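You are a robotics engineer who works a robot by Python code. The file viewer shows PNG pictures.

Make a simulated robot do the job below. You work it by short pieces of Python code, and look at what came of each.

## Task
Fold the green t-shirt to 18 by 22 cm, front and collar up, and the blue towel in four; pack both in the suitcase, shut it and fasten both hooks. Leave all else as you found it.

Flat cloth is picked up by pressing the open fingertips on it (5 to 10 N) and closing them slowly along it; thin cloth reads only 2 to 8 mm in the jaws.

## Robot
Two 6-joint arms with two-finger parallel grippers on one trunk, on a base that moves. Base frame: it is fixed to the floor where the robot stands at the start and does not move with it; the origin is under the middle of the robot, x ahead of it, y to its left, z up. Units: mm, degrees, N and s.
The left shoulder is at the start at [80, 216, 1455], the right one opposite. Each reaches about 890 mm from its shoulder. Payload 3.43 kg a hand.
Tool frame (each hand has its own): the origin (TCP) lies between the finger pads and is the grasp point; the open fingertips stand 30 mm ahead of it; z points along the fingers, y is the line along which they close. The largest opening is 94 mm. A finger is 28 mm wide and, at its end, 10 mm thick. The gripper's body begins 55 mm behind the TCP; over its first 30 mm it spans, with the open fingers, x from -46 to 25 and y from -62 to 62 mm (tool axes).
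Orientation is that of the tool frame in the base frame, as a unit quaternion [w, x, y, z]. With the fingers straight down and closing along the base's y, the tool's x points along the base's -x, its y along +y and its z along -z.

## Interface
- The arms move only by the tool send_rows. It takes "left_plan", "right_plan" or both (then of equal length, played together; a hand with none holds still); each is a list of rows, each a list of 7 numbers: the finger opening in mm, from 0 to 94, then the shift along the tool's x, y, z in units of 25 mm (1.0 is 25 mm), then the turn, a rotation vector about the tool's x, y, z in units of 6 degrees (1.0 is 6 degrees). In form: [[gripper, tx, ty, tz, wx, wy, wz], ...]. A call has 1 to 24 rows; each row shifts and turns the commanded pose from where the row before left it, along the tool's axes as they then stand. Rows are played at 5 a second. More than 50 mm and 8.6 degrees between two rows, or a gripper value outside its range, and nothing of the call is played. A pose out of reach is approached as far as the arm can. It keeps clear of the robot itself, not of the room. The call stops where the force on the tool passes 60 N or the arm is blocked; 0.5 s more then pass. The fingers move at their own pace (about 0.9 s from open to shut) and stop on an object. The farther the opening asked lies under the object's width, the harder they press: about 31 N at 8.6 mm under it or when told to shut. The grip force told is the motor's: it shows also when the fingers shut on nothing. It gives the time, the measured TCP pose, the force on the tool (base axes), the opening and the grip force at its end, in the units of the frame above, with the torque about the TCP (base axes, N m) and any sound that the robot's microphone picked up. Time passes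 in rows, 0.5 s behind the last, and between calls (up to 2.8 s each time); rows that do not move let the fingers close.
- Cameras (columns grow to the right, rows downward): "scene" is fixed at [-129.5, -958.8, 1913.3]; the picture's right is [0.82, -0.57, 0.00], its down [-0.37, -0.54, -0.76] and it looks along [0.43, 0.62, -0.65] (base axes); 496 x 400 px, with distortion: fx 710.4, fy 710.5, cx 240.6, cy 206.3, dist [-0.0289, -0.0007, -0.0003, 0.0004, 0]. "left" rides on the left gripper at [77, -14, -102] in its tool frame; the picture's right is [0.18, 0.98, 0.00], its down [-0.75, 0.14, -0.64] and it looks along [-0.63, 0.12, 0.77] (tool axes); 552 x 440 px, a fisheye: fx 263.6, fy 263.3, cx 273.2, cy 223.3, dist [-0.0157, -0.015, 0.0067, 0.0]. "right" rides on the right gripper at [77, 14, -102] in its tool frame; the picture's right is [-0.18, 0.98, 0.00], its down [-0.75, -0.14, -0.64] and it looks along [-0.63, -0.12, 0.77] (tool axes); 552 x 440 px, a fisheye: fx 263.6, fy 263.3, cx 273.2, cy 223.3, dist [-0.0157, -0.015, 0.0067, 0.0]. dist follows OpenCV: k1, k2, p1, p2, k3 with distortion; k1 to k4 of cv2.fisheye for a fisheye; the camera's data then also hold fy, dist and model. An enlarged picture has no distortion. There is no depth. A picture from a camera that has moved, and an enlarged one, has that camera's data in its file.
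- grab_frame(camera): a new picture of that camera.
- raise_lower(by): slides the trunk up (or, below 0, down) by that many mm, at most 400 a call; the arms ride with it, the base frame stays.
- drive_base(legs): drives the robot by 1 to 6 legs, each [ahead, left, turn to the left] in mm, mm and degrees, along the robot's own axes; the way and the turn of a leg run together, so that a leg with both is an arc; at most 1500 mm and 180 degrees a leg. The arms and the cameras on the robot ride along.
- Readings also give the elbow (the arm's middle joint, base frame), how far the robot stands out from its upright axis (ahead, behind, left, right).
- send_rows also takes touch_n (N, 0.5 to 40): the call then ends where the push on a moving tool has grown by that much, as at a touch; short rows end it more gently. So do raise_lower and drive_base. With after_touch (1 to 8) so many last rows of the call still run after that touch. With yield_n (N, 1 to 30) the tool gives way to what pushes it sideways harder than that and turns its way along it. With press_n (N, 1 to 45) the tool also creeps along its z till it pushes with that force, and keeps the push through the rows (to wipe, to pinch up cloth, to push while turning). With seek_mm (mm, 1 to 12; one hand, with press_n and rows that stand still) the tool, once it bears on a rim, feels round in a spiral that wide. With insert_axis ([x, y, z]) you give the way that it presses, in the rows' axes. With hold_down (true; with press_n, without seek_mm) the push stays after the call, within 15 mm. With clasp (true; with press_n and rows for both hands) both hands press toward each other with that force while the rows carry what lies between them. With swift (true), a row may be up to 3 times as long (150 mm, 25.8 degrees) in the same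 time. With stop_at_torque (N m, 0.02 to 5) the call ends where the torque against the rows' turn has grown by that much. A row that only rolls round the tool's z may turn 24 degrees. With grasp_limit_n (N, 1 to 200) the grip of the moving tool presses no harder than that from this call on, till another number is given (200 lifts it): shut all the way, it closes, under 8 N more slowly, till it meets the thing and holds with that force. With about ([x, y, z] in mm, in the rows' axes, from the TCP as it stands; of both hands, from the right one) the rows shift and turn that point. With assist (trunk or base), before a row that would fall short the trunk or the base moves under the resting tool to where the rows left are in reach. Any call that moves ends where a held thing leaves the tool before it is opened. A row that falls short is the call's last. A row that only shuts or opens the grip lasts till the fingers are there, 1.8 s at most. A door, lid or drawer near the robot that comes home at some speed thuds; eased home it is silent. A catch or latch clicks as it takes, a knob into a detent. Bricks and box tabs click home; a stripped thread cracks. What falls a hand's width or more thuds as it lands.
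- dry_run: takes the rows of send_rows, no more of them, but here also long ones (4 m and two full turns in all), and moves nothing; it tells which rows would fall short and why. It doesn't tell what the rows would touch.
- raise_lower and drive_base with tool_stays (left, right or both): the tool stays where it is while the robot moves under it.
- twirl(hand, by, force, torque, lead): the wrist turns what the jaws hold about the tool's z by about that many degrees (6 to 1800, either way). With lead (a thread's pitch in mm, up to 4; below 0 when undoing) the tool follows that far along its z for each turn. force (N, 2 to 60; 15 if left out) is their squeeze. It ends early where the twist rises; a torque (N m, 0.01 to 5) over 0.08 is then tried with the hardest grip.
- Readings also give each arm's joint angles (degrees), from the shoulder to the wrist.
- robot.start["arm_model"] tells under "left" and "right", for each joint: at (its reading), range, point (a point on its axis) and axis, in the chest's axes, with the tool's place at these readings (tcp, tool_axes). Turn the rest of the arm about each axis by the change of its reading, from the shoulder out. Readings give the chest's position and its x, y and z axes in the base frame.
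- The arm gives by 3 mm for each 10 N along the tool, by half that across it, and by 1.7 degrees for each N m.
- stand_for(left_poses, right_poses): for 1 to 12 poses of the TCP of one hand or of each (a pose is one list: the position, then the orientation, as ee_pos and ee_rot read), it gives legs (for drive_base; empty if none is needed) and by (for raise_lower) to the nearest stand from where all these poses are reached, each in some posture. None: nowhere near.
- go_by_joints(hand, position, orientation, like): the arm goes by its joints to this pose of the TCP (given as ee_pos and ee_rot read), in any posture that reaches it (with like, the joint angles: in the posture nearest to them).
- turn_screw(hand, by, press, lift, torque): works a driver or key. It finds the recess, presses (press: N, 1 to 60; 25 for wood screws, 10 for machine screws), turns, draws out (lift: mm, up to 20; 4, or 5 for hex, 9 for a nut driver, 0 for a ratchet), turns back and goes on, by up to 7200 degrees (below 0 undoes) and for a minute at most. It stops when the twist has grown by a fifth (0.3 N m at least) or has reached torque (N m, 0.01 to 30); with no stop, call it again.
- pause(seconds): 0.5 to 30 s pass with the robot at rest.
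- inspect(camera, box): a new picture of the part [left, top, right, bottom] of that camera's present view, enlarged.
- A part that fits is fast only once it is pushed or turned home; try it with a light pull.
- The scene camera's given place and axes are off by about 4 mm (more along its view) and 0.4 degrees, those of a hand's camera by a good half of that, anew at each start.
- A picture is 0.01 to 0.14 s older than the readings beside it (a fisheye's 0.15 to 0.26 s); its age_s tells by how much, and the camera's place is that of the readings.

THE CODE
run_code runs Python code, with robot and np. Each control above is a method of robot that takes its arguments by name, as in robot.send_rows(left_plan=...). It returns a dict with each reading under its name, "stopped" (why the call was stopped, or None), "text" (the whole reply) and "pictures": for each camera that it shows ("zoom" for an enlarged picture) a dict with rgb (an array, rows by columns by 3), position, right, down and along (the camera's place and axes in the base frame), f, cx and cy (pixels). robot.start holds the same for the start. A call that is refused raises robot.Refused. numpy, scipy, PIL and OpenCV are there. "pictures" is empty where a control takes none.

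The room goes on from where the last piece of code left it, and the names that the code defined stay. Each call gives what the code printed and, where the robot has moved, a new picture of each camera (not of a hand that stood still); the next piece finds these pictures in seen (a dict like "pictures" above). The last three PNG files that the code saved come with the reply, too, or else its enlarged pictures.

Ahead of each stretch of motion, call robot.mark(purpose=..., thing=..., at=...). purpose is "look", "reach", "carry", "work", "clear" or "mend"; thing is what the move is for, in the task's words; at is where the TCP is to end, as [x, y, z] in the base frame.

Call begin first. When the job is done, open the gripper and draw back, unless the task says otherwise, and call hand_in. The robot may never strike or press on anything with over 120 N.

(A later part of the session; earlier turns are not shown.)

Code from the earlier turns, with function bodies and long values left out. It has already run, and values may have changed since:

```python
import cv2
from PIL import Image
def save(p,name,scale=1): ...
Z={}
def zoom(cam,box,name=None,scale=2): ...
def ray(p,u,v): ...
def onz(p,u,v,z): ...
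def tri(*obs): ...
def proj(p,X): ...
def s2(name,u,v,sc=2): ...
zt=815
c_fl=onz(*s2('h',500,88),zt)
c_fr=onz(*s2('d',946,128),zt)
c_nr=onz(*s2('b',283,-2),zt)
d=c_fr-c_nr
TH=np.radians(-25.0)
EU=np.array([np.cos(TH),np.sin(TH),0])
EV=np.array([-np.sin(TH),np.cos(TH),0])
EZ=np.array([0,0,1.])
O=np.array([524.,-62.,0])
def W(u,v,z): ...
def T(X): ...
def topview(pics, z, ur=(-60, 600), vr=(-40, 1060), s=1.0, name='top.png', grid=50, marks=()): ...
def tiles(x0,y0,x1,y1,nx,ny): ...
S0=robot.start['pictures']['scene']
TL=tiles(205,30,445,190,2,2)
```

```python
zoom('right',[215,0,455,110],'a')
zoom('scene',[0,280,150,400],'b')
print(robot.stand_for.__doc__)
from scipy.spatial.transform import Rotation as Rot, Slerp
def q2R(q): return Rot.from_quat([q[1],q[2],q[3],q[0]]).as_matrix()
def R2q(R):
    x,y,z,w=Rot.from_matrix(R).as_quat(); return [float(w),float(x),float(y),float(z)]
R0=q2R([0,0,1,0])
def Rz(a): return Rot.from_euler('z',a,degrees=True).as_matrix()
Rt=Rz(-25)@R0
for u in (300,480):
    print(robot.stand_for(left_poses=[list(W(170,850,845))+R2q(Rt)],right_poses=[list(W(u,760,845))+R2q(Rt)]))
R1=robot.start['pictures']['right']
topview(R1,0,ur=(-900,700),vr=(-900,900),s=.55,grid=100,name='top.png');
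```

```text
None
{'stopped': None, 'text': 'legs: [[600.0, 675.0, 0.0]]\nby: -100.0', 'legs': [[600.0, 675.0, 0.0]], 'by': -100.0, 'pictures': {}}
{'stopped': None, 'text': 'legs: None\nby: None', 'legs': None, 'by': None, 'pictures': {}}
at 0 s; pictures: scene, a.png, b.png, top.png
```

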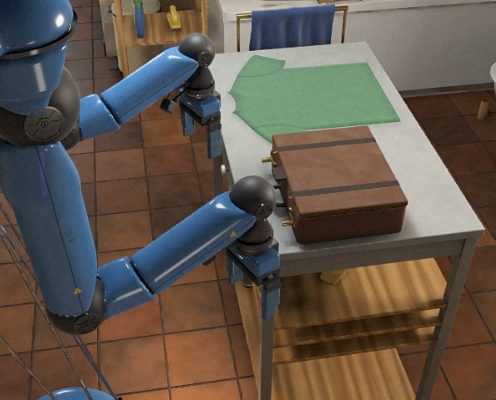

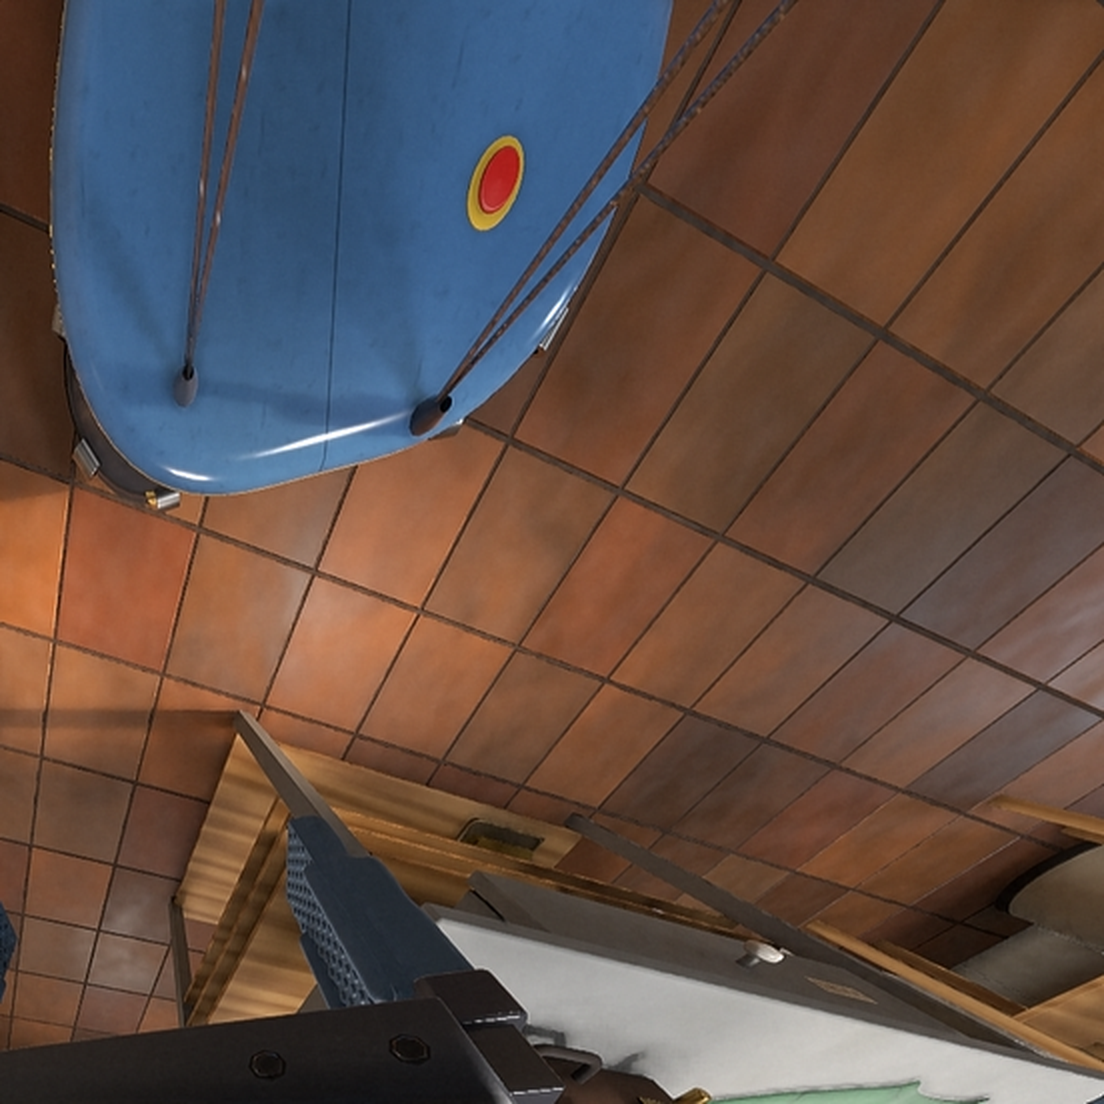

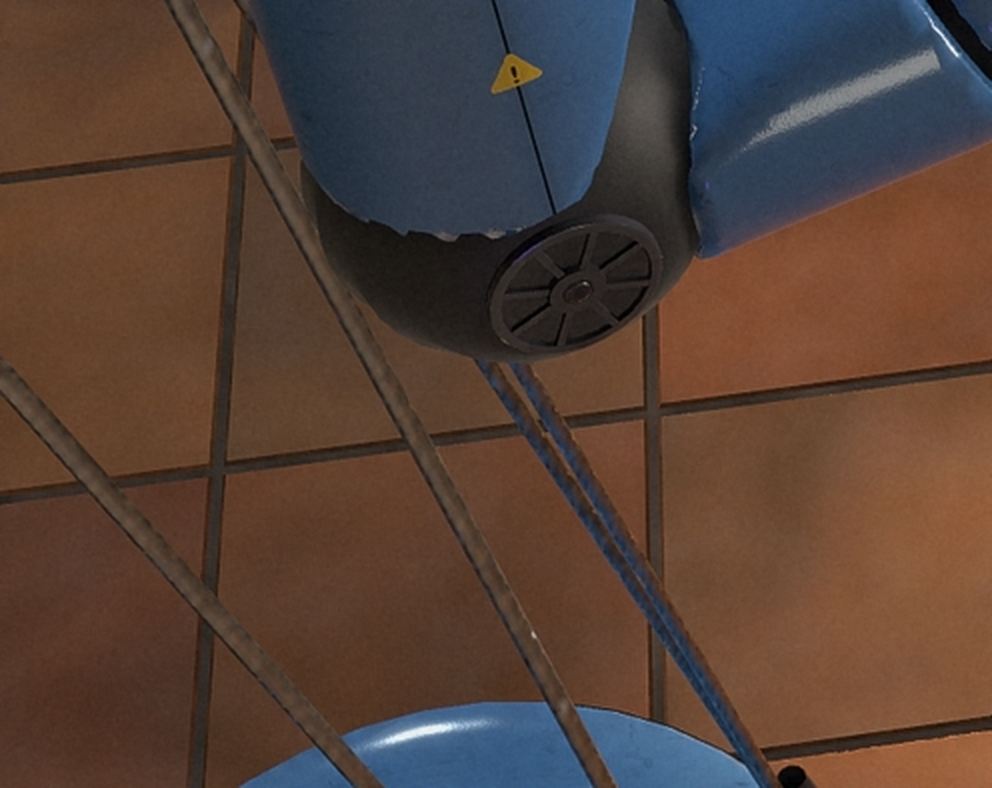

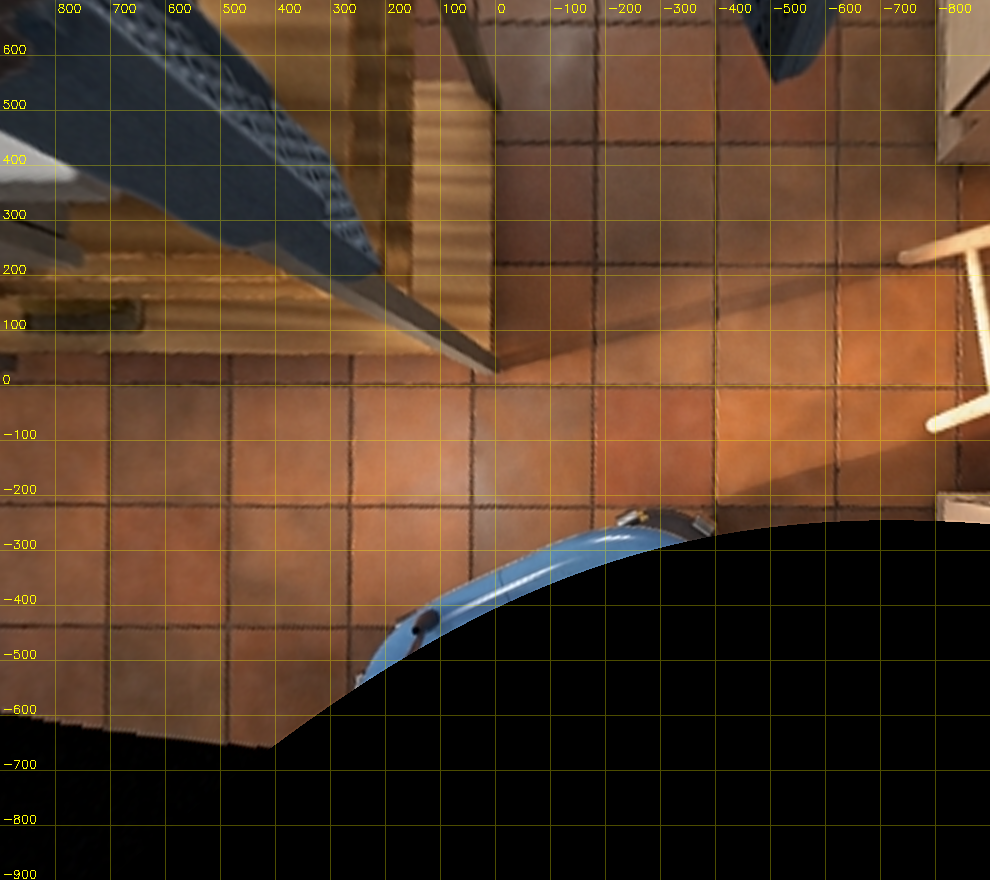

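```python
print(T(onz(*s2('f',860,502),0)),T(onz(*s2('f',400,347),0)),T(onz(*s2('f',617,628),0)))
L1=robot.start['pictures']['left']
topview(L1,0,ur=(-1500,700),vr=(-500,2200),s=.42,grid=200,name='top.png');
zoom('scene',[60,0,260,130],'a')
AM=robot.start['arm_model']
def fk(side,q,full=False):
    m=AM[side]; R=np.eye(3); t=np.zeros(3); pts=[]; axs=[]
    for i in range(7):
        p=R@np.array(m['point'][i])+t; a=R@np.array(m['axis'][i]); pts.append(p); axs.append(a)
        if i==2: continue
        a=a/np.linalg.norm(a)
        Ri=Rot.from_rotvec(a*np.radians(q[i]-m['at'][i])).as_matrix()
        R=Ri@R; t=Ri@(t-p)+p
    P=R@np.array(m['tcp'])+t; Rm=R@np.array(m['tool_axes']).T
    return (P,Rm,np.array(pts),np.array(axs)) if full else (P,Rm)
JI=[0,1,3,4,5,6]
def ik(side,P,Rm,q0=None):
    q=np.array(AM[side]['at'] if q0 is None else q0,float)
    for it in range(40):
        p,r,pts,axs=fk(side,q,True)
        e=np.r_[P-p,200*Rot.from_matrix(Rm@r.T).as_rotvec()]
        if np.linalg.norm(e)<.3: break
        J=np.array([np.r_[np.cross(axs[i],p-pts[i]),200*axs[i]] for i in JI]).T
        dq=np.linalg.solve(J.T@J+100*np.eye(6),J.T@e); n=np.abs(dq).max()
        if n>.4: dq*=.4/n
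        q[JI]+=np.degrees(dq)
    rg=np.array(AM[side]['range'])
    mar=min(min(q[i]-rg[i,0],rg[i,1]-q[i]) for i in JI)
    return q,np.linalg.norm(e),mar,pts
for q3 in (2,10,20,30):
    q=[0,60,0,q3,0,0,0];p,r,pts,_=fk('left',q,True);print(q3,np.linalg.norm(pts[5]-pts[1]),pts[3],pts[5],p,r[:,2])
```

```text
[-250.6 1845.6    0. ] [ 39.9 889.3   0. ] [ 212.1 1804.3    0. ]
2 681.2542777109416 [ 412.1  215.7 -148.9] [ 675.3  215.7 -330.6] [ 856.3  215.7 -426.7] [ 0.9  0.  -0.5]
10 683.9321204354596 [ 412.1  215.7 -148.9] [ 698.   215.7 -292.2] [ 890.7  215.7 -362.2] [ 0.9  0.  -0.3]
20 682.6137039321831 [ 412.1  215.7 -148.9] [ 718.5  215.7 -240.4] [ 920.4  215.7 -275.9] [ 1.   0.  -0.2]
30 676.1225058501601 [ 412.1  215.7 -148.9] [ 729.7  215.7 -185.8] [ 934.7  215.7 -185.7] [1. 0. 0.]
at 0 s; pictures: top.png, a.png
```

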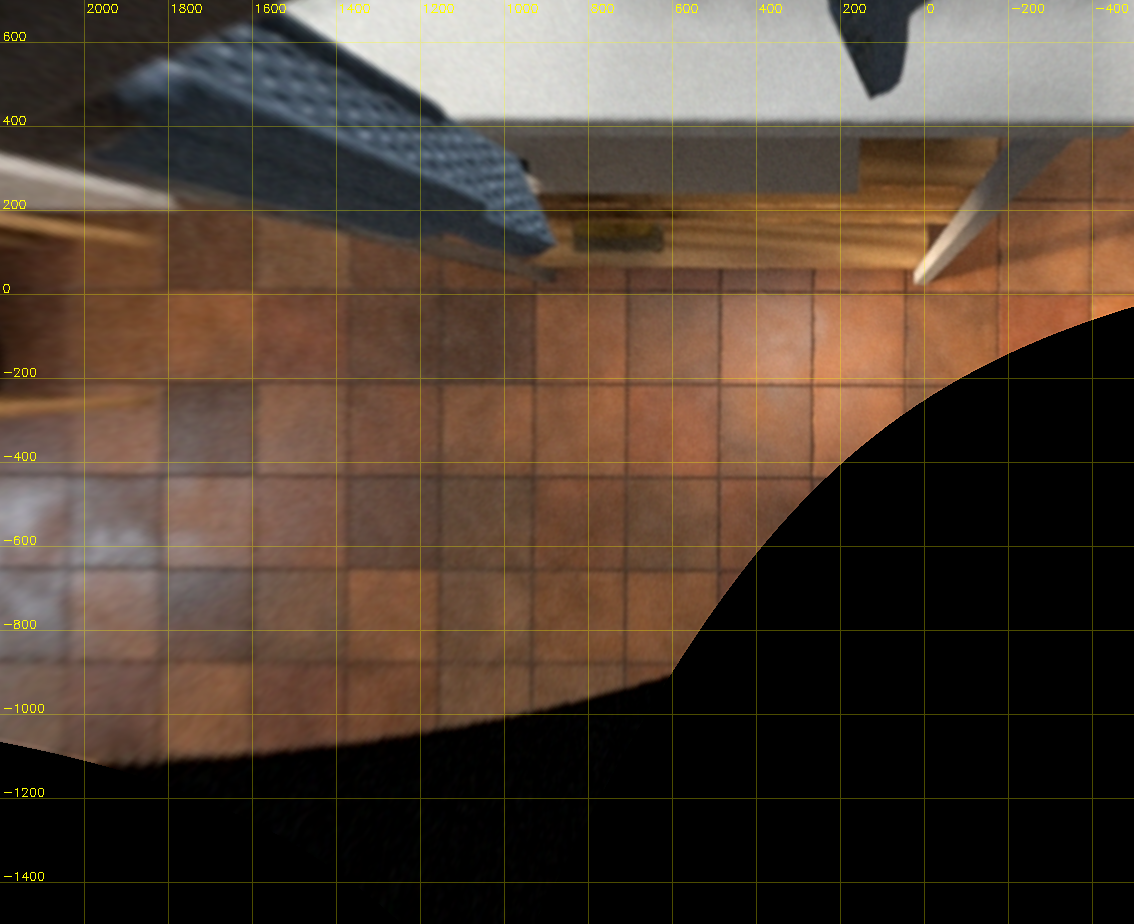

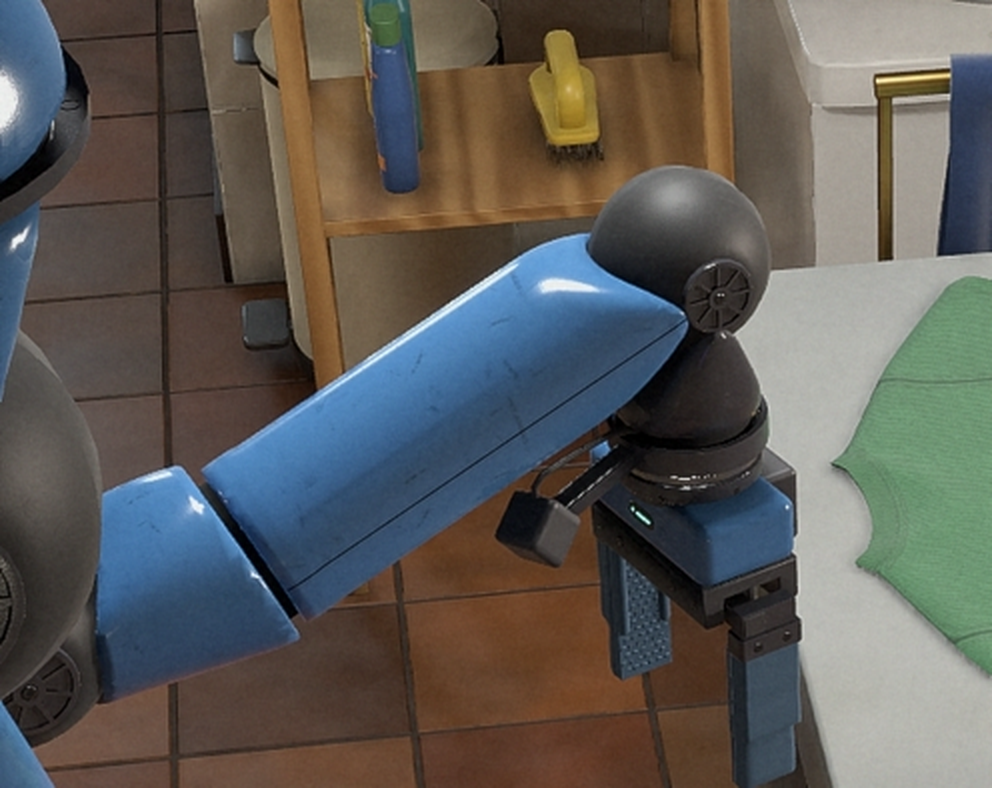

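```python
RTB=np.stack([EU,EV,EZ],1)
def Rx(a): return Rot.from_euler('x',a,degrees=True).as_matrix()
def Ry(a): return Rot.from_euler('y',a,degrees=True).as_matrix()
def RT(yaw=0,pitch=0,roll=0):
    # table frame; pitch>0 fingers lean towards the hand's forward; roll>0 fingers point to +v
    return Rx(roll)@Rz(yaw)@Ry(-pitch)@R0
def tip(p,R): return np.array(p,float)-30*R[:,2]   # TCP for a given fingertip place
def segd(a,b,c,d):
    t=np.linspace(0,1,12)[:,None];A=a+(b-a)*t;C=c+(d-c)*t
    return np.linalg.norm(A[:,None]-C[None],axis=2).min()
def rotv(a,ang):
    K=np.array([[0,-a[2],a[1]],[a[2],0,-a[0]],[-a[1],a[0],0]]);return np.eye(3)+np.sin(ang)*K+(1-np.cos(ang))*K@K
def aik(side,P,R):
    # analytic, chest frame; returns q, shortfall, points
    sh=np.array([79.7,215.7 if side=='left' else -215.7,0.]);w=P-205*R[:,2];d=w-sh
    yaw=np.arctan2(d[1],d[0]);r=np.hypot(d[0],d[1]);D=np.hypot(r,d[2]);a,b=364.3,319.8
    short=D-(a+b);Dc=min(D,a+b-1e-3)
    el=np.arctan2(d[2],r)-np.arccos(np.clip((a*a+Dc*Dc-b*b)/(2*a*Dc),-1,1))
    h=np.array([np.cos(yaw),np.sin(yaw),0]);E=sh+a*(np.cos(el)*h+np.sin(el)*EZ)
    sl=np.arctan2(w[2]-E[2],(w-E)@h)+np.radians(6.6)
    f=np.cos(sl)*h+np.sin(sl)*EZ
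    wp=np.degrees(np.arccos(np.clip(f@R[:,2],-1,1)))
    return dict(short=short,wp=wp,sh=sh,E=E,w=w,yaw=np.degrees(yaw))
def ev(stand,PL,RL,PR,RR):
    u,v,h,z=stand;C=np.array([u,v,z]);Rc=Rz(h);o={}
    for s,P,R in (('left',PL,RL),('right',PR,RR)):
        if P is None: continue
        k=aik(s,Rc.T@(np.array(P)-C),Rc.T@R)
        for n in('sh','E','w'):k[n]=Rc@k[n]+C
        P=np.array(P,float)
        k['caps']=[(k['sh'],k['E'],62),(k['E'],k['w'],48),(k['w'],P-85*R[:,2],48),(P-75*R[:,2]-40*R[:,1],P-75*R[:,2]+40*R[:,1],36),(P-102*R[:,2]+77*R[:,0],P-130*R[:,2]+40*R[:,0],22),(P-55*R[:,2],P+20*R[:,2],22)]
        o[s]=k
    cl=999
    if len(o)==2:
        cl=min(segd(a,b,c,d)-r1-r2 for a,b,r1 in o['left']['caps'] for c,d,r2 in o['right']['caps'])
    return o,cl
print(aik('left',np.array(AM['left']['tcp']),R0))
def margin(stand,poses,verbose=False):
    m=1e9
    for PL,RL,PR,RR in poses:
        o,cl=ev(stand,PL,RL,PR,RR)
        t=[cl-10]
        for s,k in o.items():
            t+=[-k['short']-8,(113-k['wp'])*4]
            E=k['E']; 
            if E[0]>-70: t.append(E[2]-65-(925 if E[1]<370 and E[0]>20 else 817)-20)
        if verbose: print({s:(round(k['short']),round(k['wp']),k['E'].round()) for s,k in o.items()},round(cl))
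        m=min(m,min(t))
    return m
def umin(h):
    h=np.radians(abs(h)); return -(90*np.cos(h)+150*np.sin(h)+120+25)
def pose2(a,Ra,b,Rb): return (tip(a,Ra),Ra,tip(b,Rb),Rb)
def leftfold(pf,pn):
    return [pose2((183,831,818),RT(-15,pn),(475,755,818),RT(0,pf)),
            pose2((183,715,925),RT(-10,pn+10,25),(475,707,865),RT(0,pf,25)),
            pose2((183,660,915),RT(-5,pn+10,30),(475,668,835),RT(0,pf,45)),
            (tip((183,600,835),RT(5,pn+5,45)),RT(5,pn+5,45),None,None)]
import itertools
for pf,pn in((0,0),(10,0),(15,5)):
    ps=leftfold(pf,pn);best=[]
    for h in (0,20,35,50,65):
        b=max((margin((umin(h),v,h,z),ps),v,z) for v in range(400,800,40) for z in range(1250,1500,40))
        print(pf,pn,h,round(umin(h)),np.round(b))
```

```text
{'short': np.float64(-159.0121025961463), 'wp': np.float64(111.96010776600221), 'sh': array([ 79.7, 215.7,   0. ]), 'E': array([ 235.2,  198.6, -329. ]), 'w': array([ 541.7,  164.8, -244.3]), 'yaw': np.float64(-6.287101039039111)}
0 0 0 -235 [ -60.  760. 1370.]
0 0 20 -281 [ -52.  640. 1290.]
0 0 35 -305 [ -25.  600. 1250.]
0 0 50 -318 [ -28.  480. 1250.]
0 0 65 -319 [ -46.  480. 1250.]
10 0 0 -235 [ -49.  720. 1370.]
10 0 20 -281 [ -37.  600. 1330.]
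10 0 35 -305 [ -19.  560. 1290.]
10 0 50 -318 [ -14.  480. 1250.]
10 0 65 -319 [ -46.  480. 1250.]
15 5 0 -235 [ -43.  680. 1370.]
15 5 20 -281 [ -23.  600. 1330.]
15 5 35 -305 [  -5.  560. 1290.]
15 5 50 -318 [   2.  480. 1250.]
15 5 65 -319 [ -29.  480. 1250.]
at 0 s; pictures: none, as the robot has not moved
```

```python
from scipy.optimize import minimize
def leftfold(uf,pf,pn,yf=0):
    return [pose2((183,831,818),RT(-15,pn),(uf,755,818),RT(yf,pf)),
            pose2((183,720,920),RT(-10,pn+10,25),(uf,707,865),RT(yf,pf+5,25)),
            pose2((183,680,915),RT(-5,pn+15,25),(uf,672,835),RT(yf,pf,40)),
            (tip((183,600,835),RT(5,pn+5,45)),RT(5,pn+5,45),None,None)]
def opt(ps,h0,v0,z0=1300,fixh=False):
    f=lambda x:-margin((umin(h0 if fixh else x[0]),x[1],h0 if fixh else x[0],x[2]),ps)
    r=minimize(f,[h0,v0,z0],method='Nelder-Mead',options=dict(initial_simplex=np.array([h0,v0,z0])+np.array([[0,0,0],[10,0,0],[0,40,0],[0,0,40]]),xatol=1,fatol=.3))
    h=h0 if fixh else r.x[0]
    return (umin(h),r.x[1],h,r.x[2]),-r.fun
for uf,pf,pn in((475,10,0),(450,10,0),(450,5,0),(430,0,0),(450,15,5)):
    ps=leftfold(uf,pf,pn);st,m=opt(ps,42,540);print(uf,pf,pn,np.round(st),round(m));margin(st,ps,True)
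ps=leftfold(450,15,10);st,m=opt(ps,0,680,1370,True);print(np.round(st),m);margin(st,ps,True)
```

```text
475 10 0 [-320.  466.   59. 1170.] -7
{'left': (-2, 91, array([-123.,  743., 1084.])), 'right': (-49, 100, array([170., 589., 981.]))} 102
{'left': (-77, 111, array([-145.,  637.,  993.])), 'right': (-133, 101, array([151., 514., 917.]))} 44
{'left': (-94, 109, array([-159.,  616.,  973.])), 'right': (-124, 96, array([142., 468., 896.]))} 47
{'left': (-1, 95, array([-135.,  534., 1059.]))} 999
450 10 0 [-318.  439.   50. 1216.] 10
{'left': (-19, 97, array([-122.,  735., 1052.])), 'right': (-19, 88, array([ 156.,  560., 1051.]))} 103
{'left': (-103, 110, array([-145.,  633.,  993.])), 'right': (-115, 93, array([124., 476., 954.]))} 50
{'left': (-119, 108, array([-160.,  614.,  975.])), 'right': (-111, 87, array([114., 430., 931.]))} 74
{'left': (-18, 100, array([-139.,  537., 1026.]))} 999
450 5 0 [-296.  581.   28. 1302.] -12
{'left': (-115, 107, array([-131.,  818.,  995.])), 'right': (4, 71, array([ 170.,  602., 1169.]))} 105
{'left': (-152, 116, array([-131.,  734., 1005.])), 'right': (-79, 86, array([ 109.,  508., 1032.]))} 31
{'left': (-152, 112, array([-143.,  719., 1001.])), 'right': (-55, 82, array([ 114.,  469., 1028.]))} 34
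{'left': (4, 96, array([ -68.,  610., 1141.]))} 999
430 0 0 [-297.  577.   29. 1301.] -12
{'left': (-112, 107, array([-131.,  815.,  997.])), 'right': (4, 76, array([ 170.,  601., 1169.]))} 106
{'left': (-151, 116, array([-132.,  731., 1005.])), 'right': (-80, 91, array([ 110.,  506., 1031.]))} 33
{'left': (-151, 112, array([-145.,  716., 1001.])), 'right': (-56, 87, array([ 115.,  468., 1027.]))} 36
{'left': (4, 96, array([ -70.,  608., 1141.]))} 999
450 15 5 [-318.  444.   50. 1228.] 23
{'left': (-36, 97, array([-140.,  738., 1029.])), 'right': (-31, 87, array([ 139.,  556., 1032.]))} 107
{'left': (-122, 107, array([-161.,  639.,  983.])), 'right': (-127, 88, array([106., 475., 949.]))} 48
{'left': (-137, 104, array([-178.,  620.,  967.])), 'right': (-123, 82, array([ 95., 430., 928.]))} 71
{'left': (-31, 98, array([-158.,  544., 1008.]))} 999
[-235.  688.    0. 1358.] -12.591279339757264
{'left': (-250, 97, array([-165.,  906.,  994.])), 'right': (5, 57, array([ 133.,  622., 1192.]))} 109
{'left': (-247, 116, array([-102.,  850., 1001.])), 'right': (-67, 70, array([  61.,  531., 1070.]))} 10
{'left': (-224, 113, array([-102.,  835., 1004.])), 'right': (-35, 67, array([  79.,  495., 1080.]))} -3
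{'left': (-28, 111, array([ -34.,  700., 1081.]))} 999
at 0 s; pictures: none, as the robot has not moved
```

```python
p=zoom('right',[215,0,455,110]); Z['a']=p
for z in (0,60,150,250,350):
    print(z,[onz(*s2('a',*q),z)[:2].round().tolist() for q in ((50,200),(55,325),(80,465),(160,505),(220,494),(325,470),(455,432),(550,345),(640,170),(186,385),(432,412))])
print(onz(S0,20,397,250),onz(S0,80,388,250),onz(S0,115,397,250))
print(onz(S0,20,397,350),onz(S0,80,388,350),onz(S0,115,397,350))
```

```text
0 [[-93.0, -286.0], [1.0, -308.0], [138.0, -310.0], [207.0, -189.0], [213.0, -89.0], [217.0, 82.0], [213.0, 280.0], [150.0, 394.0], [25.0, 454.0], [89.0, -131.0], [185.0, 240.0]]
60 [[-70.0, -283.0], [18.0, -305.0], [148.0, -306.0], [213.0, -192.0], [218.0, -97.0], [222.0, 64.0], [218.0, 251.0], [158.0, 359.0], [40.0, 415.0], [101.0, -137.0], [191.0, 213.0]]
150 [[-37.0, -279.0], [43.0, -299.0], [162.0, -300.0], [221.0, -196.0], [226.0, -110.0], [230.0, 37.0], [226.0, 207.0], [172.0, 306.0], [64.0, 357.0], [119.0, -146.0], [202.0, 173.0]]
250 [[-0.0, -275.0], [72.0, -293.0], [177.0, -294.0], [230.0, -201.0], [235.0, -124.0], [238.0, 7.0], [234.0, 159.0], [186.0, 247.0], [90.0, 292.0], [139.0, -156.0], [213.0, 128.0]]
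350 [[37.0, -271.0], [100.0, -287.0], [193.0, -287.0], [240.0, -206.0], [243.0, -138.0], [246.0, -23.0], [243.0, 111.0], [201.0, 188.0], [116.0, 228.0], [160.0, -167.0], [224.0, 83.0]]
[ 13.4 317.4 250. ] [162.7 251.2 250. ] [229.6 169.9 250. ]
[  4.8 240.6 350. ] [145.1 178.4 350. ] [208.1 102.  350. ]
at 0 s; pictures: 024_zoom.png
```

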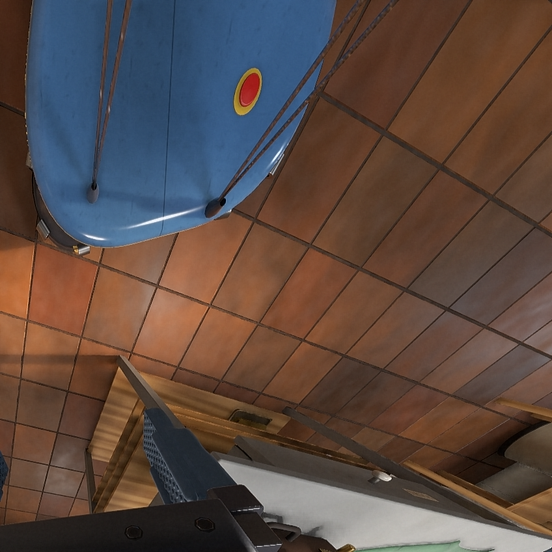

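```python
for z in (100,150,200,250,300):
    print(z,T(onz(*s2('d',18,340),z)),T(onz(*s2('d',105,730),z)),'|',T(onz(*s2('a',400,775),z)),T(onz(*s2('a',560,825),z)),'|',T(onz(*s2('f',5,55),z)),T(onz(*s2('f',380,345),z)))
print('leg',T(onz(*s2('a',240,712),0)),T(onz(*s2('a',570,818),0)))
def umin(h):
    h=np.radians(abs(h)); return -(max(90*np.cos(h)+155*np.sin(h)+150,150*np.cos(h)+305*np.sin(h))+8)
for uf,pf,pn in((450,10,0),(460,15,5),(470,15,0)):
    ps=leftfold(uf,pf,pn);st,m=opt(ps,48,450,1220);print(uf,pf,pn,np.round(st),round(m));margin(st,ps,True)
zoom('scene',[195,90,235,170],'b')
zoom('right',[340,130,460,250],'c');
```

```text
100 [ 47.5 578.8 100. ] [ 48.3 143.3 100. ] | [ 35.3 349.1 100. ] [ 40.8 765.4 100. ] | [ 42.3 164.2 100. ] [ 38.1 797.7 100. ]
150 [ 40.3 532.8 150. ] [ 41.1 109.3 150. ] | [ 27.3 318.3 150. ] [ 32.5 713.3 150. ] | [ 33.1 164.4 150. ] [ 29.1 766.4 150. ]
200 [ 33.1 486.8 200. ] [ 33.9  75.3 200. ] | [ 19.3 287.4 200. ] [ 24.2 661.1 200. ] | [ 23.8 164.5 200. ] [ 20.1 735.1 200. ]
250 [ 26.  440.8 250. ] [ 26.7  41.4 250. ] | [ 11.3 256.6 250. ] [ 15.9 609.  250. ] | [ 14.6 164.7 250. ] [ 11.1 703.8 250. ]
300 [ 18.8 394.8 300. ] [ 19.5   7.4 300. ] | [  3.3 225.7 300. ] [  7.7 556.9 300. ] | [  5.4 164.9 300. ] [  2.  672.4 300. ]
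leg [22.7  1.6  0. ] [ 36.6 878.7   0. ]
450 10 0 [-337.  443.   50. 1178.] 4
{'left': (-12, 98, array([-124.,  740., 1048.])), 'right': (-12, 89, array([ 152.,  565., 1046.]))} 100
{'left': (-90, 112, array([-141.,  636.,  985.])), 'right': (-107, 95, array([127., 484., 940.]))} 47
{'left': (-107, 110, array([-155.,  615.,  966.])), 'right': (-106, 90, array([118., 436., 913.]))} 75
{'left': (-12, 101, array([-139.,  537., 1021.]))} 999
460 15 5 [-336.  458.   49. 1195.] 15
{'left': (-33, 99, array([-142.,  748., 1016.])), 'right': (-23, 87, array([ 141.,  567., 1029.]))} 107
{'left': (-110, 109, array([-156.,  646.,  975.])), 'right': (-115, 90, array([114., 488., 940.]))} 44
{'left': (-125, 106, array([-172.,  626.,  958.])), 'right': (-111, 85, array([105., 441., 917.]))} 70
{'left': (-23, 99, array([-156.,  548., 1005.]))} 999
470 15 0 [-337.  445.   49. 1179.] 4
{'left': (-13, 98, array([-124.,  741., 1046.])), 'right': (-12, 84, array([ 151.,  566., 1045.]))} 99
{'left': (-90, 112, array([-141.,  637.,  985.])), 'right': (-104, 90, array([125., 485., 939.]))} 45
{'left': (-107, 110, array([-155.,  617.,  966.])), 'right': (-104, 85, array([117., 438., 913.]))} 73
{'left': (-12, 100, array([-139.,  538., 1022.]))} 999
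at 0 s; pictures: b.png, c.png
```

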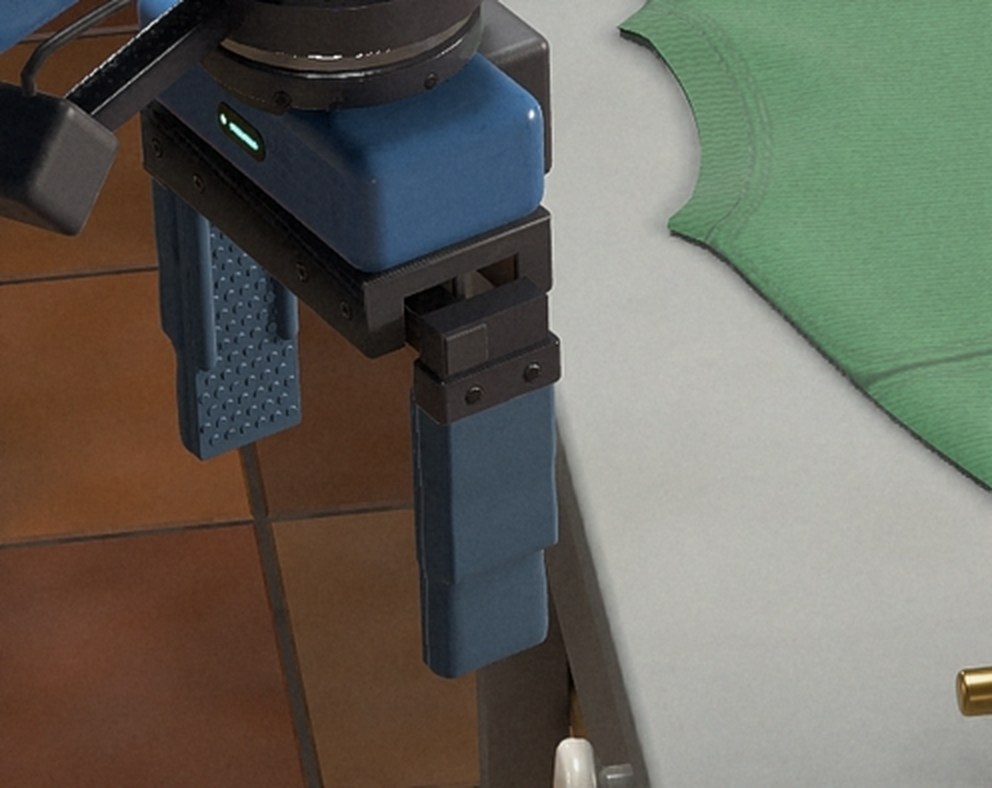

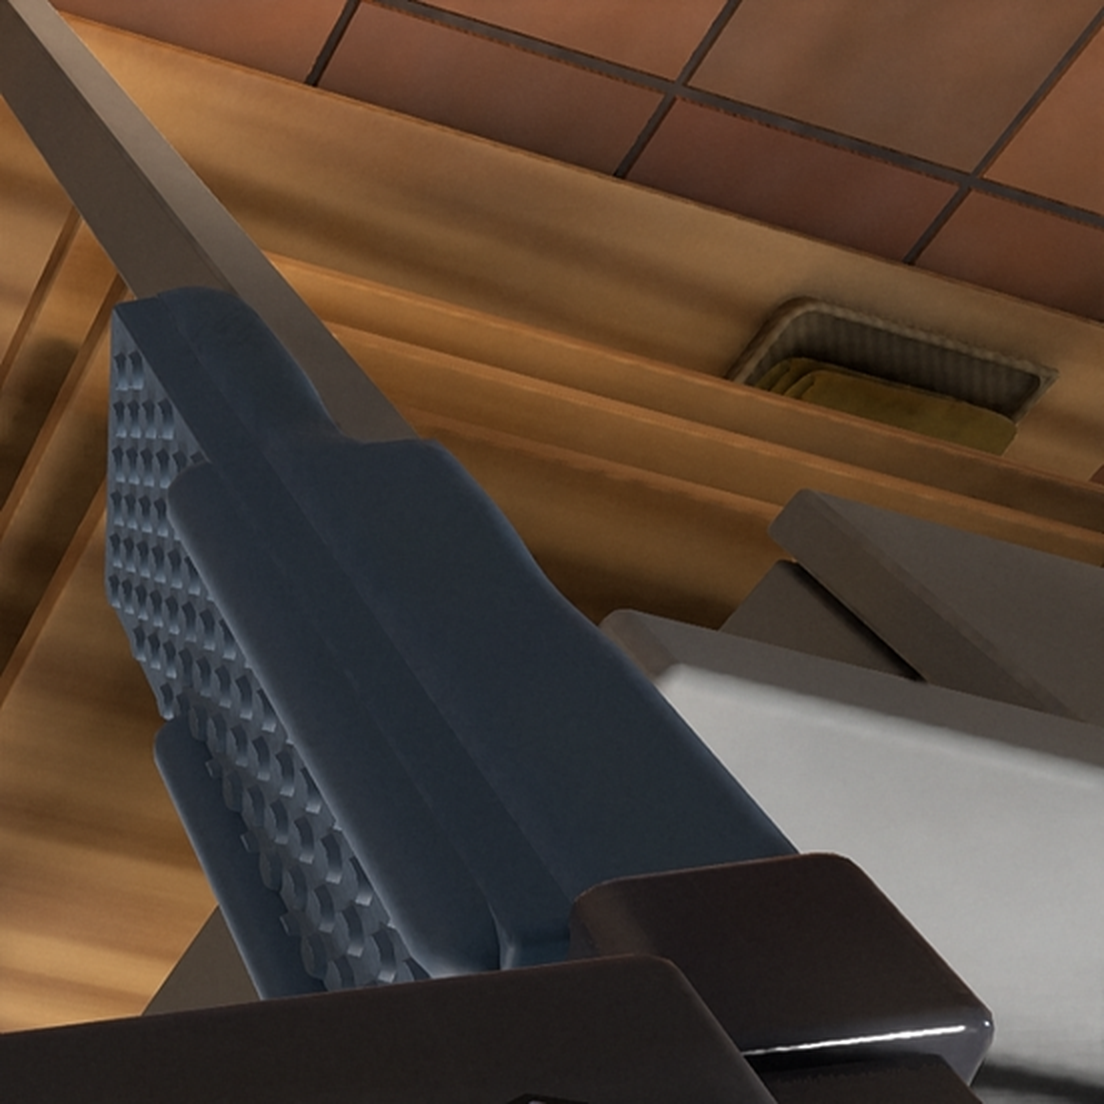

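```python
ST=dict(robot.start)
def upd(r,show=True):
    for k,v in r.items():
        if k not in('pictures','text'): ST[k]=v
    if show:
        print('stopped:',r.get('stopped'),'| t',r.get('clock'))
        for s in('left','right'):
            if s+'_ee_pos' in r:
                P,R=cur(s)
                print(' ',s,'tip',P+30*R[:,2],'z',R[:,2].round(2).tolist(),'y',R[:,1].round(2).tolist(),'F',RTB.T@np.array(r[s+'_force']),'op',r[s+'_opening'],'gf',r[s+'_gripper_force'])
        print('  stand',np.round(stand(),1))
        ex={k:v for k,v in r.items() if k not in robot.start}
        if ex: print('  ',ex)
        t=r['text'].split('\n')
        for l in t:
            if not any(l.startswith(k) for k in robot.start if k!='text'): print('  #',l)
    return r
def cur(s): return T(ST[s+'_ee_pos']),RTB.T@q2R(ST[s+'_ee_rot'])
def stand():
    x,y,h=ST['robot x, y, heading'];c=T([x,y,0]);return (c[0],c[1],h+25,ST['chest position'][2])
from scipy.interpolate import PchipInterpolator, CubicSpline
def sample(start,wps,ns,smooth=True):
    # wps: list of (tip position, R, opening); ns rows per leg
    P0,Ra,o0=start
    t=np.r_[0,np.cumsum(ns)];tt=np.arange(1,t[-1]+1)
    Ps=np.array([P0]+[w[0] for w in wps],float);os_=[o0]+[w[2] for w in wps]
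    Rs=Slerp(t,Rot.from_matrix([Ra]+[w[1] for w in wps]))(tt).as_matrix()
    Pi=PchipInterpolator(t,Ps)(tt) if smooth else np.stack([np.interp(tt,t,Ps[:,i]) for i in range(3)],1)
    oi=np.interp(tt,t,os_)
    return [(p-30*r[:,2],r,float(o)) for p,r,o in zip(Pi,Rs,oi)]
OP={'left':94.,'right':94.}
def torows(P,R,seq):
    rows=[]
    for p,r,o in seq:
        d=R.T@(p-P);w=np.degrees(Rot.from_matrix(R.T@r).as_rotvec())
        assert np.linalg.norm(d)<49.9 and np.linalg.norm(w)<8.55,(len(rows),np.linalg.norm(d),np.linalg.norm(w))
        rows.append([round(o,1)]+(d/25).tolist()+(w/6).tolist());P,R=p,r
    return rows
def plan(ns,left=None,right=None,smooth=True):
    out={};seqs={}
    for s,w in(('left',left),('right',right)):
        if w is None: continue
        P,R=cur(s);seqs[s]=sample((P+30*R[:,2],R,OP[s]),w,ns,smooth);out[s+'_plan']=torows(P,R,seqs[s])
    return out,seqs
def check(seqs,st=None):
    st=st or stand();n=len(next(iter(seqs.values())));res=[]
    for i in range(n):
        a=seqs['left'][i] if 'left' in seqs else cur('left');b=seqs['right'][i] if 'right' in seqs else cur('right')
        o,cl=ev(st,a[0],a[1],b[0],b[1])
        res.append([o['left']['short'],o['left']['wp'],o['left']['E'][2],o['right']['short'],o['right']['wp'],o['right']['E'][2],cl])
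    res=np.array(res);print('L short %.0f wp %.0f elb %.0f | R short %.0f wp %.0f elb %.0f | clear %.0f'%(res[:,0].max(),res[:,1].max(),res[:,2].min(),res[:,3].max(),res[:,4].max(),res[:,5].min(),res[:,6].min()))
    return res
def dry(ns,left=None,right=None,smooth=True):
    pl,seqs=plan(ns,left,right,smooth);res=check(seqs);print(robot.dry_run(**pl)['text']);return res
LAST={}
def go(ns,left=None,right=None,smooth=True,**kw):
    pl,seqs=plan(ns,left,right,smooth)
    r=robot.send_rows(**pl,**kw)
    for s in seqs: OP[s]=pl[s+'_plan'][-1][0]
    LAST.update(r['pictures'])
    return upd(r)
def mark(purpose,thing,at): robot.mark(purpose=purpose,thing=thing,at=[float(x) for x in W(*at)])
def legto(u,v,h,frm=None):
    u0,v0,h0=(frm or stand())[:3];d=Rz(h0).T@np.array([u-u0,v-v0,0]);return [float(d[0]),float(d[1]),float(h-h0)]
def rel(p,R,st_to,st_from=None):
    # the pose, as it is to be at stand st_to, ridden back to the present stand
    a=st_from or stand();M=Rz(a[2]-st_to[2])
    return M@(np.array(p,float)-[st_to[0],st_to[1],st_to[3]])+[a[0],a[1],a[3]],M@R
def leftfold(uf,pf,pn,yf=0):
    return [pose2((183,831,818),RT(-15,pn),(uf,755,818),RT(yf,pf)),
            pose2((183,720,920),RT(-10,pn+15,25),(uf,707,865),RT(yf,pf+5,25)),
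            pose2((183,680,915),RT(-5,pn+20,25),(uf,672,835),RT(yf,pf+5,40)),
            (tip((183,600,835),RT(5,pn+20,45)),RT(5,pn+20,45),None,None)]
def umin(h):
    h=np.radians(abs(h)); return -(max(90*np.cos(h)+155*np.sin(h)+150,150*np.cos(h)+305*np.sin(h))-3)
for uf,pf,pn in((455,5,0),(465,5,0),(465,8,0),(455,0,0)):
    ps=leftfold(uf,pf,pn);st,m=opt(ps,48,490,1220);print(uf,pf,pn,np.round(st),round(m));margin(st,ps,True)
```

```text
455 5 0 [-326.  517.   49. 1229.] 21
{'left': (-29, 99, array([-131.,  774., 1040.])), 'right': (-29, 95, array([ 158.,  594., 1040.]))} 96
{'left': (-108, 108, array([-163.,  677.,  993.])), 'right': (-111, 98, array([129., 516., 965.]))} 34
{'left': (-118, 104, array([-178.,  658.,  980.])), 'right': (-110, 90, array([107., 473., 939.]))} 45
{'left': (-29, 92, array([-181.,  585., 1008.]))} 999
465 5 0 [-328.  522.   50. 1219.] 19
{'left': (-28, 99, array([-132.,  776., 1038.])), 'right': (-27, 95, array([ 165.,  600., 1038.]))} 98
{'left': (-105, 108, array([-162.,  678.,  992.])), 'right': (-107, 99, array([137., 522., 963.]))} 31
{'left': (-115, 105, array([-177.,  659.,  978.])), 'right': (-105, 91, array([117., 479., 936.]))} 38
{'left': (-27, 93, array([-181.,  586., 1006.]))} 999
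465 8 0 [-326.  516.   49. 1230.] 21
{'left': (-29, 99, array([-131.,  773., 1040.])), 'right': (-29, 92, array([ 157.,  593., 1039.]))} 96
{'left': (-109, 108, array([-163.,  676.,  993.])), 'right': (-111, 95, array([127., 515., 965.]))} 34
{'left': (-119, 104, array([-178.,  658.,  980.])), 'right': (-110, 87, array([105., 472., 938.]))} 46
{'left': (-29, 92, array([-181.,  585., 1007.]))} 999
455 0 0 [-329.  524.   52. 1206.] 17
{'left': (-25, 100, array([-132.,  776., 1035.])), 'right': (-25, 100, array([ 173.,  604., 1036.]))} 99
{'left': (-101, 109, array([-160.,  677.,  988.])), 'right': (-103, 104, array([148., 526., 961.]))} 27
{'left': (-111, 106, array([-175.,  658.,  974.])), 'right': (-102, 97, array([128., 483., 932.]))} 33
{'left': (-27, 93, array([-182.,  584.,  999.]))} 999
at 0 s; pictures: none, as the robot has not moved
```

```python
SA=(-327,525,49,1225)
hl=rel((183,826,895),RT(-15,8),SA);hr=rel((460,745,895),RT(0,8),SA)
print(hl[0],hr[0])
dry([12],left=[(hl[0],hl[1],42)],right=[(hr[0],hr[1],42)])
print(legto(*SA[:3]))
```

```text
[  87.8  -93.2 1124.3] [ 308.6 -279.1 1124.3]
L short -78 wp 116 elb 1128 | R short -59 wp 119 elb 1091 | clear 99
right hand would fall short: row 2, 3, 4, 5, 7 (row 2: joint 5 at its end (1 is at the shoulder); short by 23.0 mm and 3.0 degrees; another posture of the arm reaches the last pose; with assist the robot looks for a place from which the rows are in reach)
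[449.6294478687401, 548.5416020180763, 23.8]
at 0 s; pictures: scene
```

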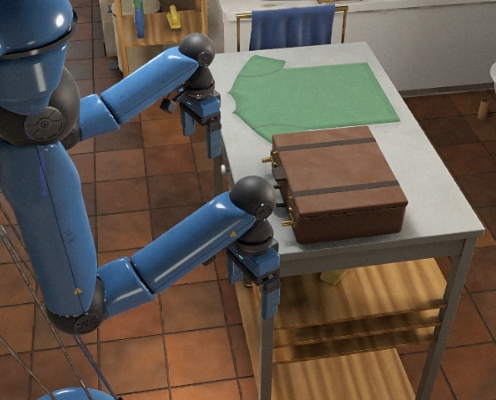

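```python
def lean(R,dirdeg,ang):
    a=np.radians(dirdeg);ax=np.array([np.sin(a),-np.cos(a),0]);return rotv(ax,np.radians(ang))@R
def mid(s,w,ang,dirdeg,f=.5,dp=(0,0,0)):
    P,R=cur(s);Rm=Slerp([0,1],Rot.from_matrix([R,w[1]]))(f).as_matrix()
    return ((P+30*R[:,2])*(1-f)+np.array(w[0])*f+np.array(dp),lean(Rm,dirdeg,ang),OP[s]*(1-f)+w[2]*f)
hl=rel((183,826,895),RT(-15,12),SA)+(42,);hr=rel((460,745,895),RT(0,8),SA)+(42,)
L=[mid('left',hl,7,20,.4),hl];Rr=[mid('right',hr,13,10,.4),hr]
res=dry([5,8],L,Rr)
if res[:,[1,4]].max()<114.5:
    mark('reach','green t-shirt',(183,826,925))
    go([5,8],L,Rr)
    upd(robot.drive_base(legs=[legto(*SA[:3])]))
```

```text
L short -91 wp 112 elb 1125 | R short -59 wp 113 elb 1090 | clear 103
every row is in reach
stopped: None | t 3.3
  left tip [  87.2  -93.4 1124.6] z [0.16, -0.13, -0.98] y [0.63, 0.78, 0.0] F [ 2.2  2.2 -1.5] op 42.0 gf 0.2
  right tip [ 307.7 -279.  1124.1] z [0.13, -0.06, -0.99] y [0.4, 0.91, -0.0] F [-1.1  0.9  0.5] op 42.0 gf 0.1
  stand [-500.3 -162.8   25.2 1454.3]
   {"left joints allow a turn about the tool's z of": [140.0, -190.0], "right joints allow a turn about the tool's z of": [140.0, -200.0]}
  # left joints allow a turn about the tool's z of: [140.0, -190.0]
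  # right joints allow a turn about the tool's z of: [140.0, -200.0]
stopped: None | t 9.0
  left tip [  35.   844.  1124.2] z [0.2, -0.05, -0.98] y [0.25, 0.97, 0.0] F [ 0.6  0.7 -0.8] op 42.0 gf 0.1
  right tip [ 312.7  765.1 1123.9] z [0.14, -0.0, -0.99] y [-0.01, 1.0, -0.0] F [-2.4  2.   2.3] op 42.0 gf 0.1
  stand [-472.2  532.1   49.1 1454.3]
at 9 s; pictures: scene, right, left
```

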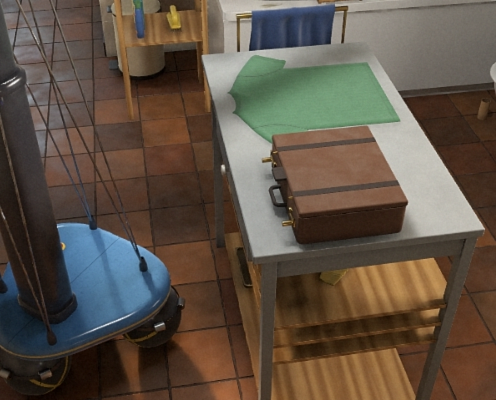

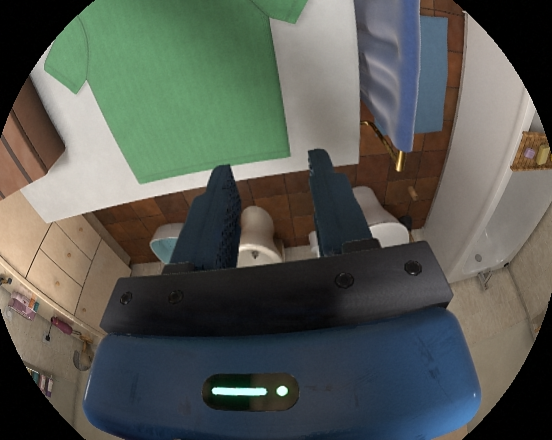

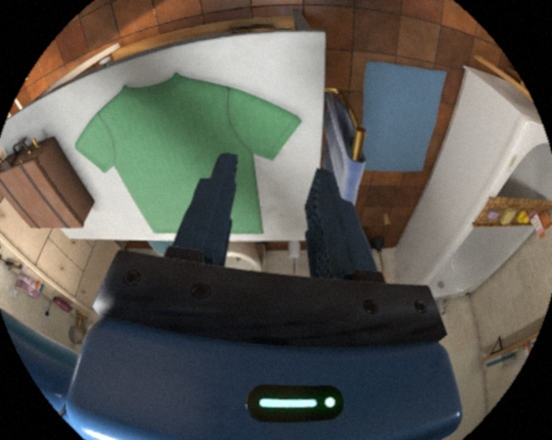

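```python
def legto(u,v,h,frm=None):
    u0,v0,h0=(frm or stand())[:3];th=h-h0;d=Rz(h0+th/2).T@np.array([u-u0,v-v0,0])/np.sinc(np.radians(th/2)/np.pi);return [float(d[0]),float(d[1]),float(th)]
SE=dict(seen)
zoom('left',[290,60,400,230],'a')
zoom('right',[330,0,450,190],'b')
zoom('left',[65,60,315,250],'c')
print({k:T(v['position']) for k,v in SE.items()})
```

```text
{'scene': array([ -213.3, -1089. ,  1913.3]), 'right': array([ 218.1,  779.4, 1243.3]), 'left': array([ -68.8,  855.2, 1236.8])}
at 9 s; pictures: a.png, b.png, c.png
```

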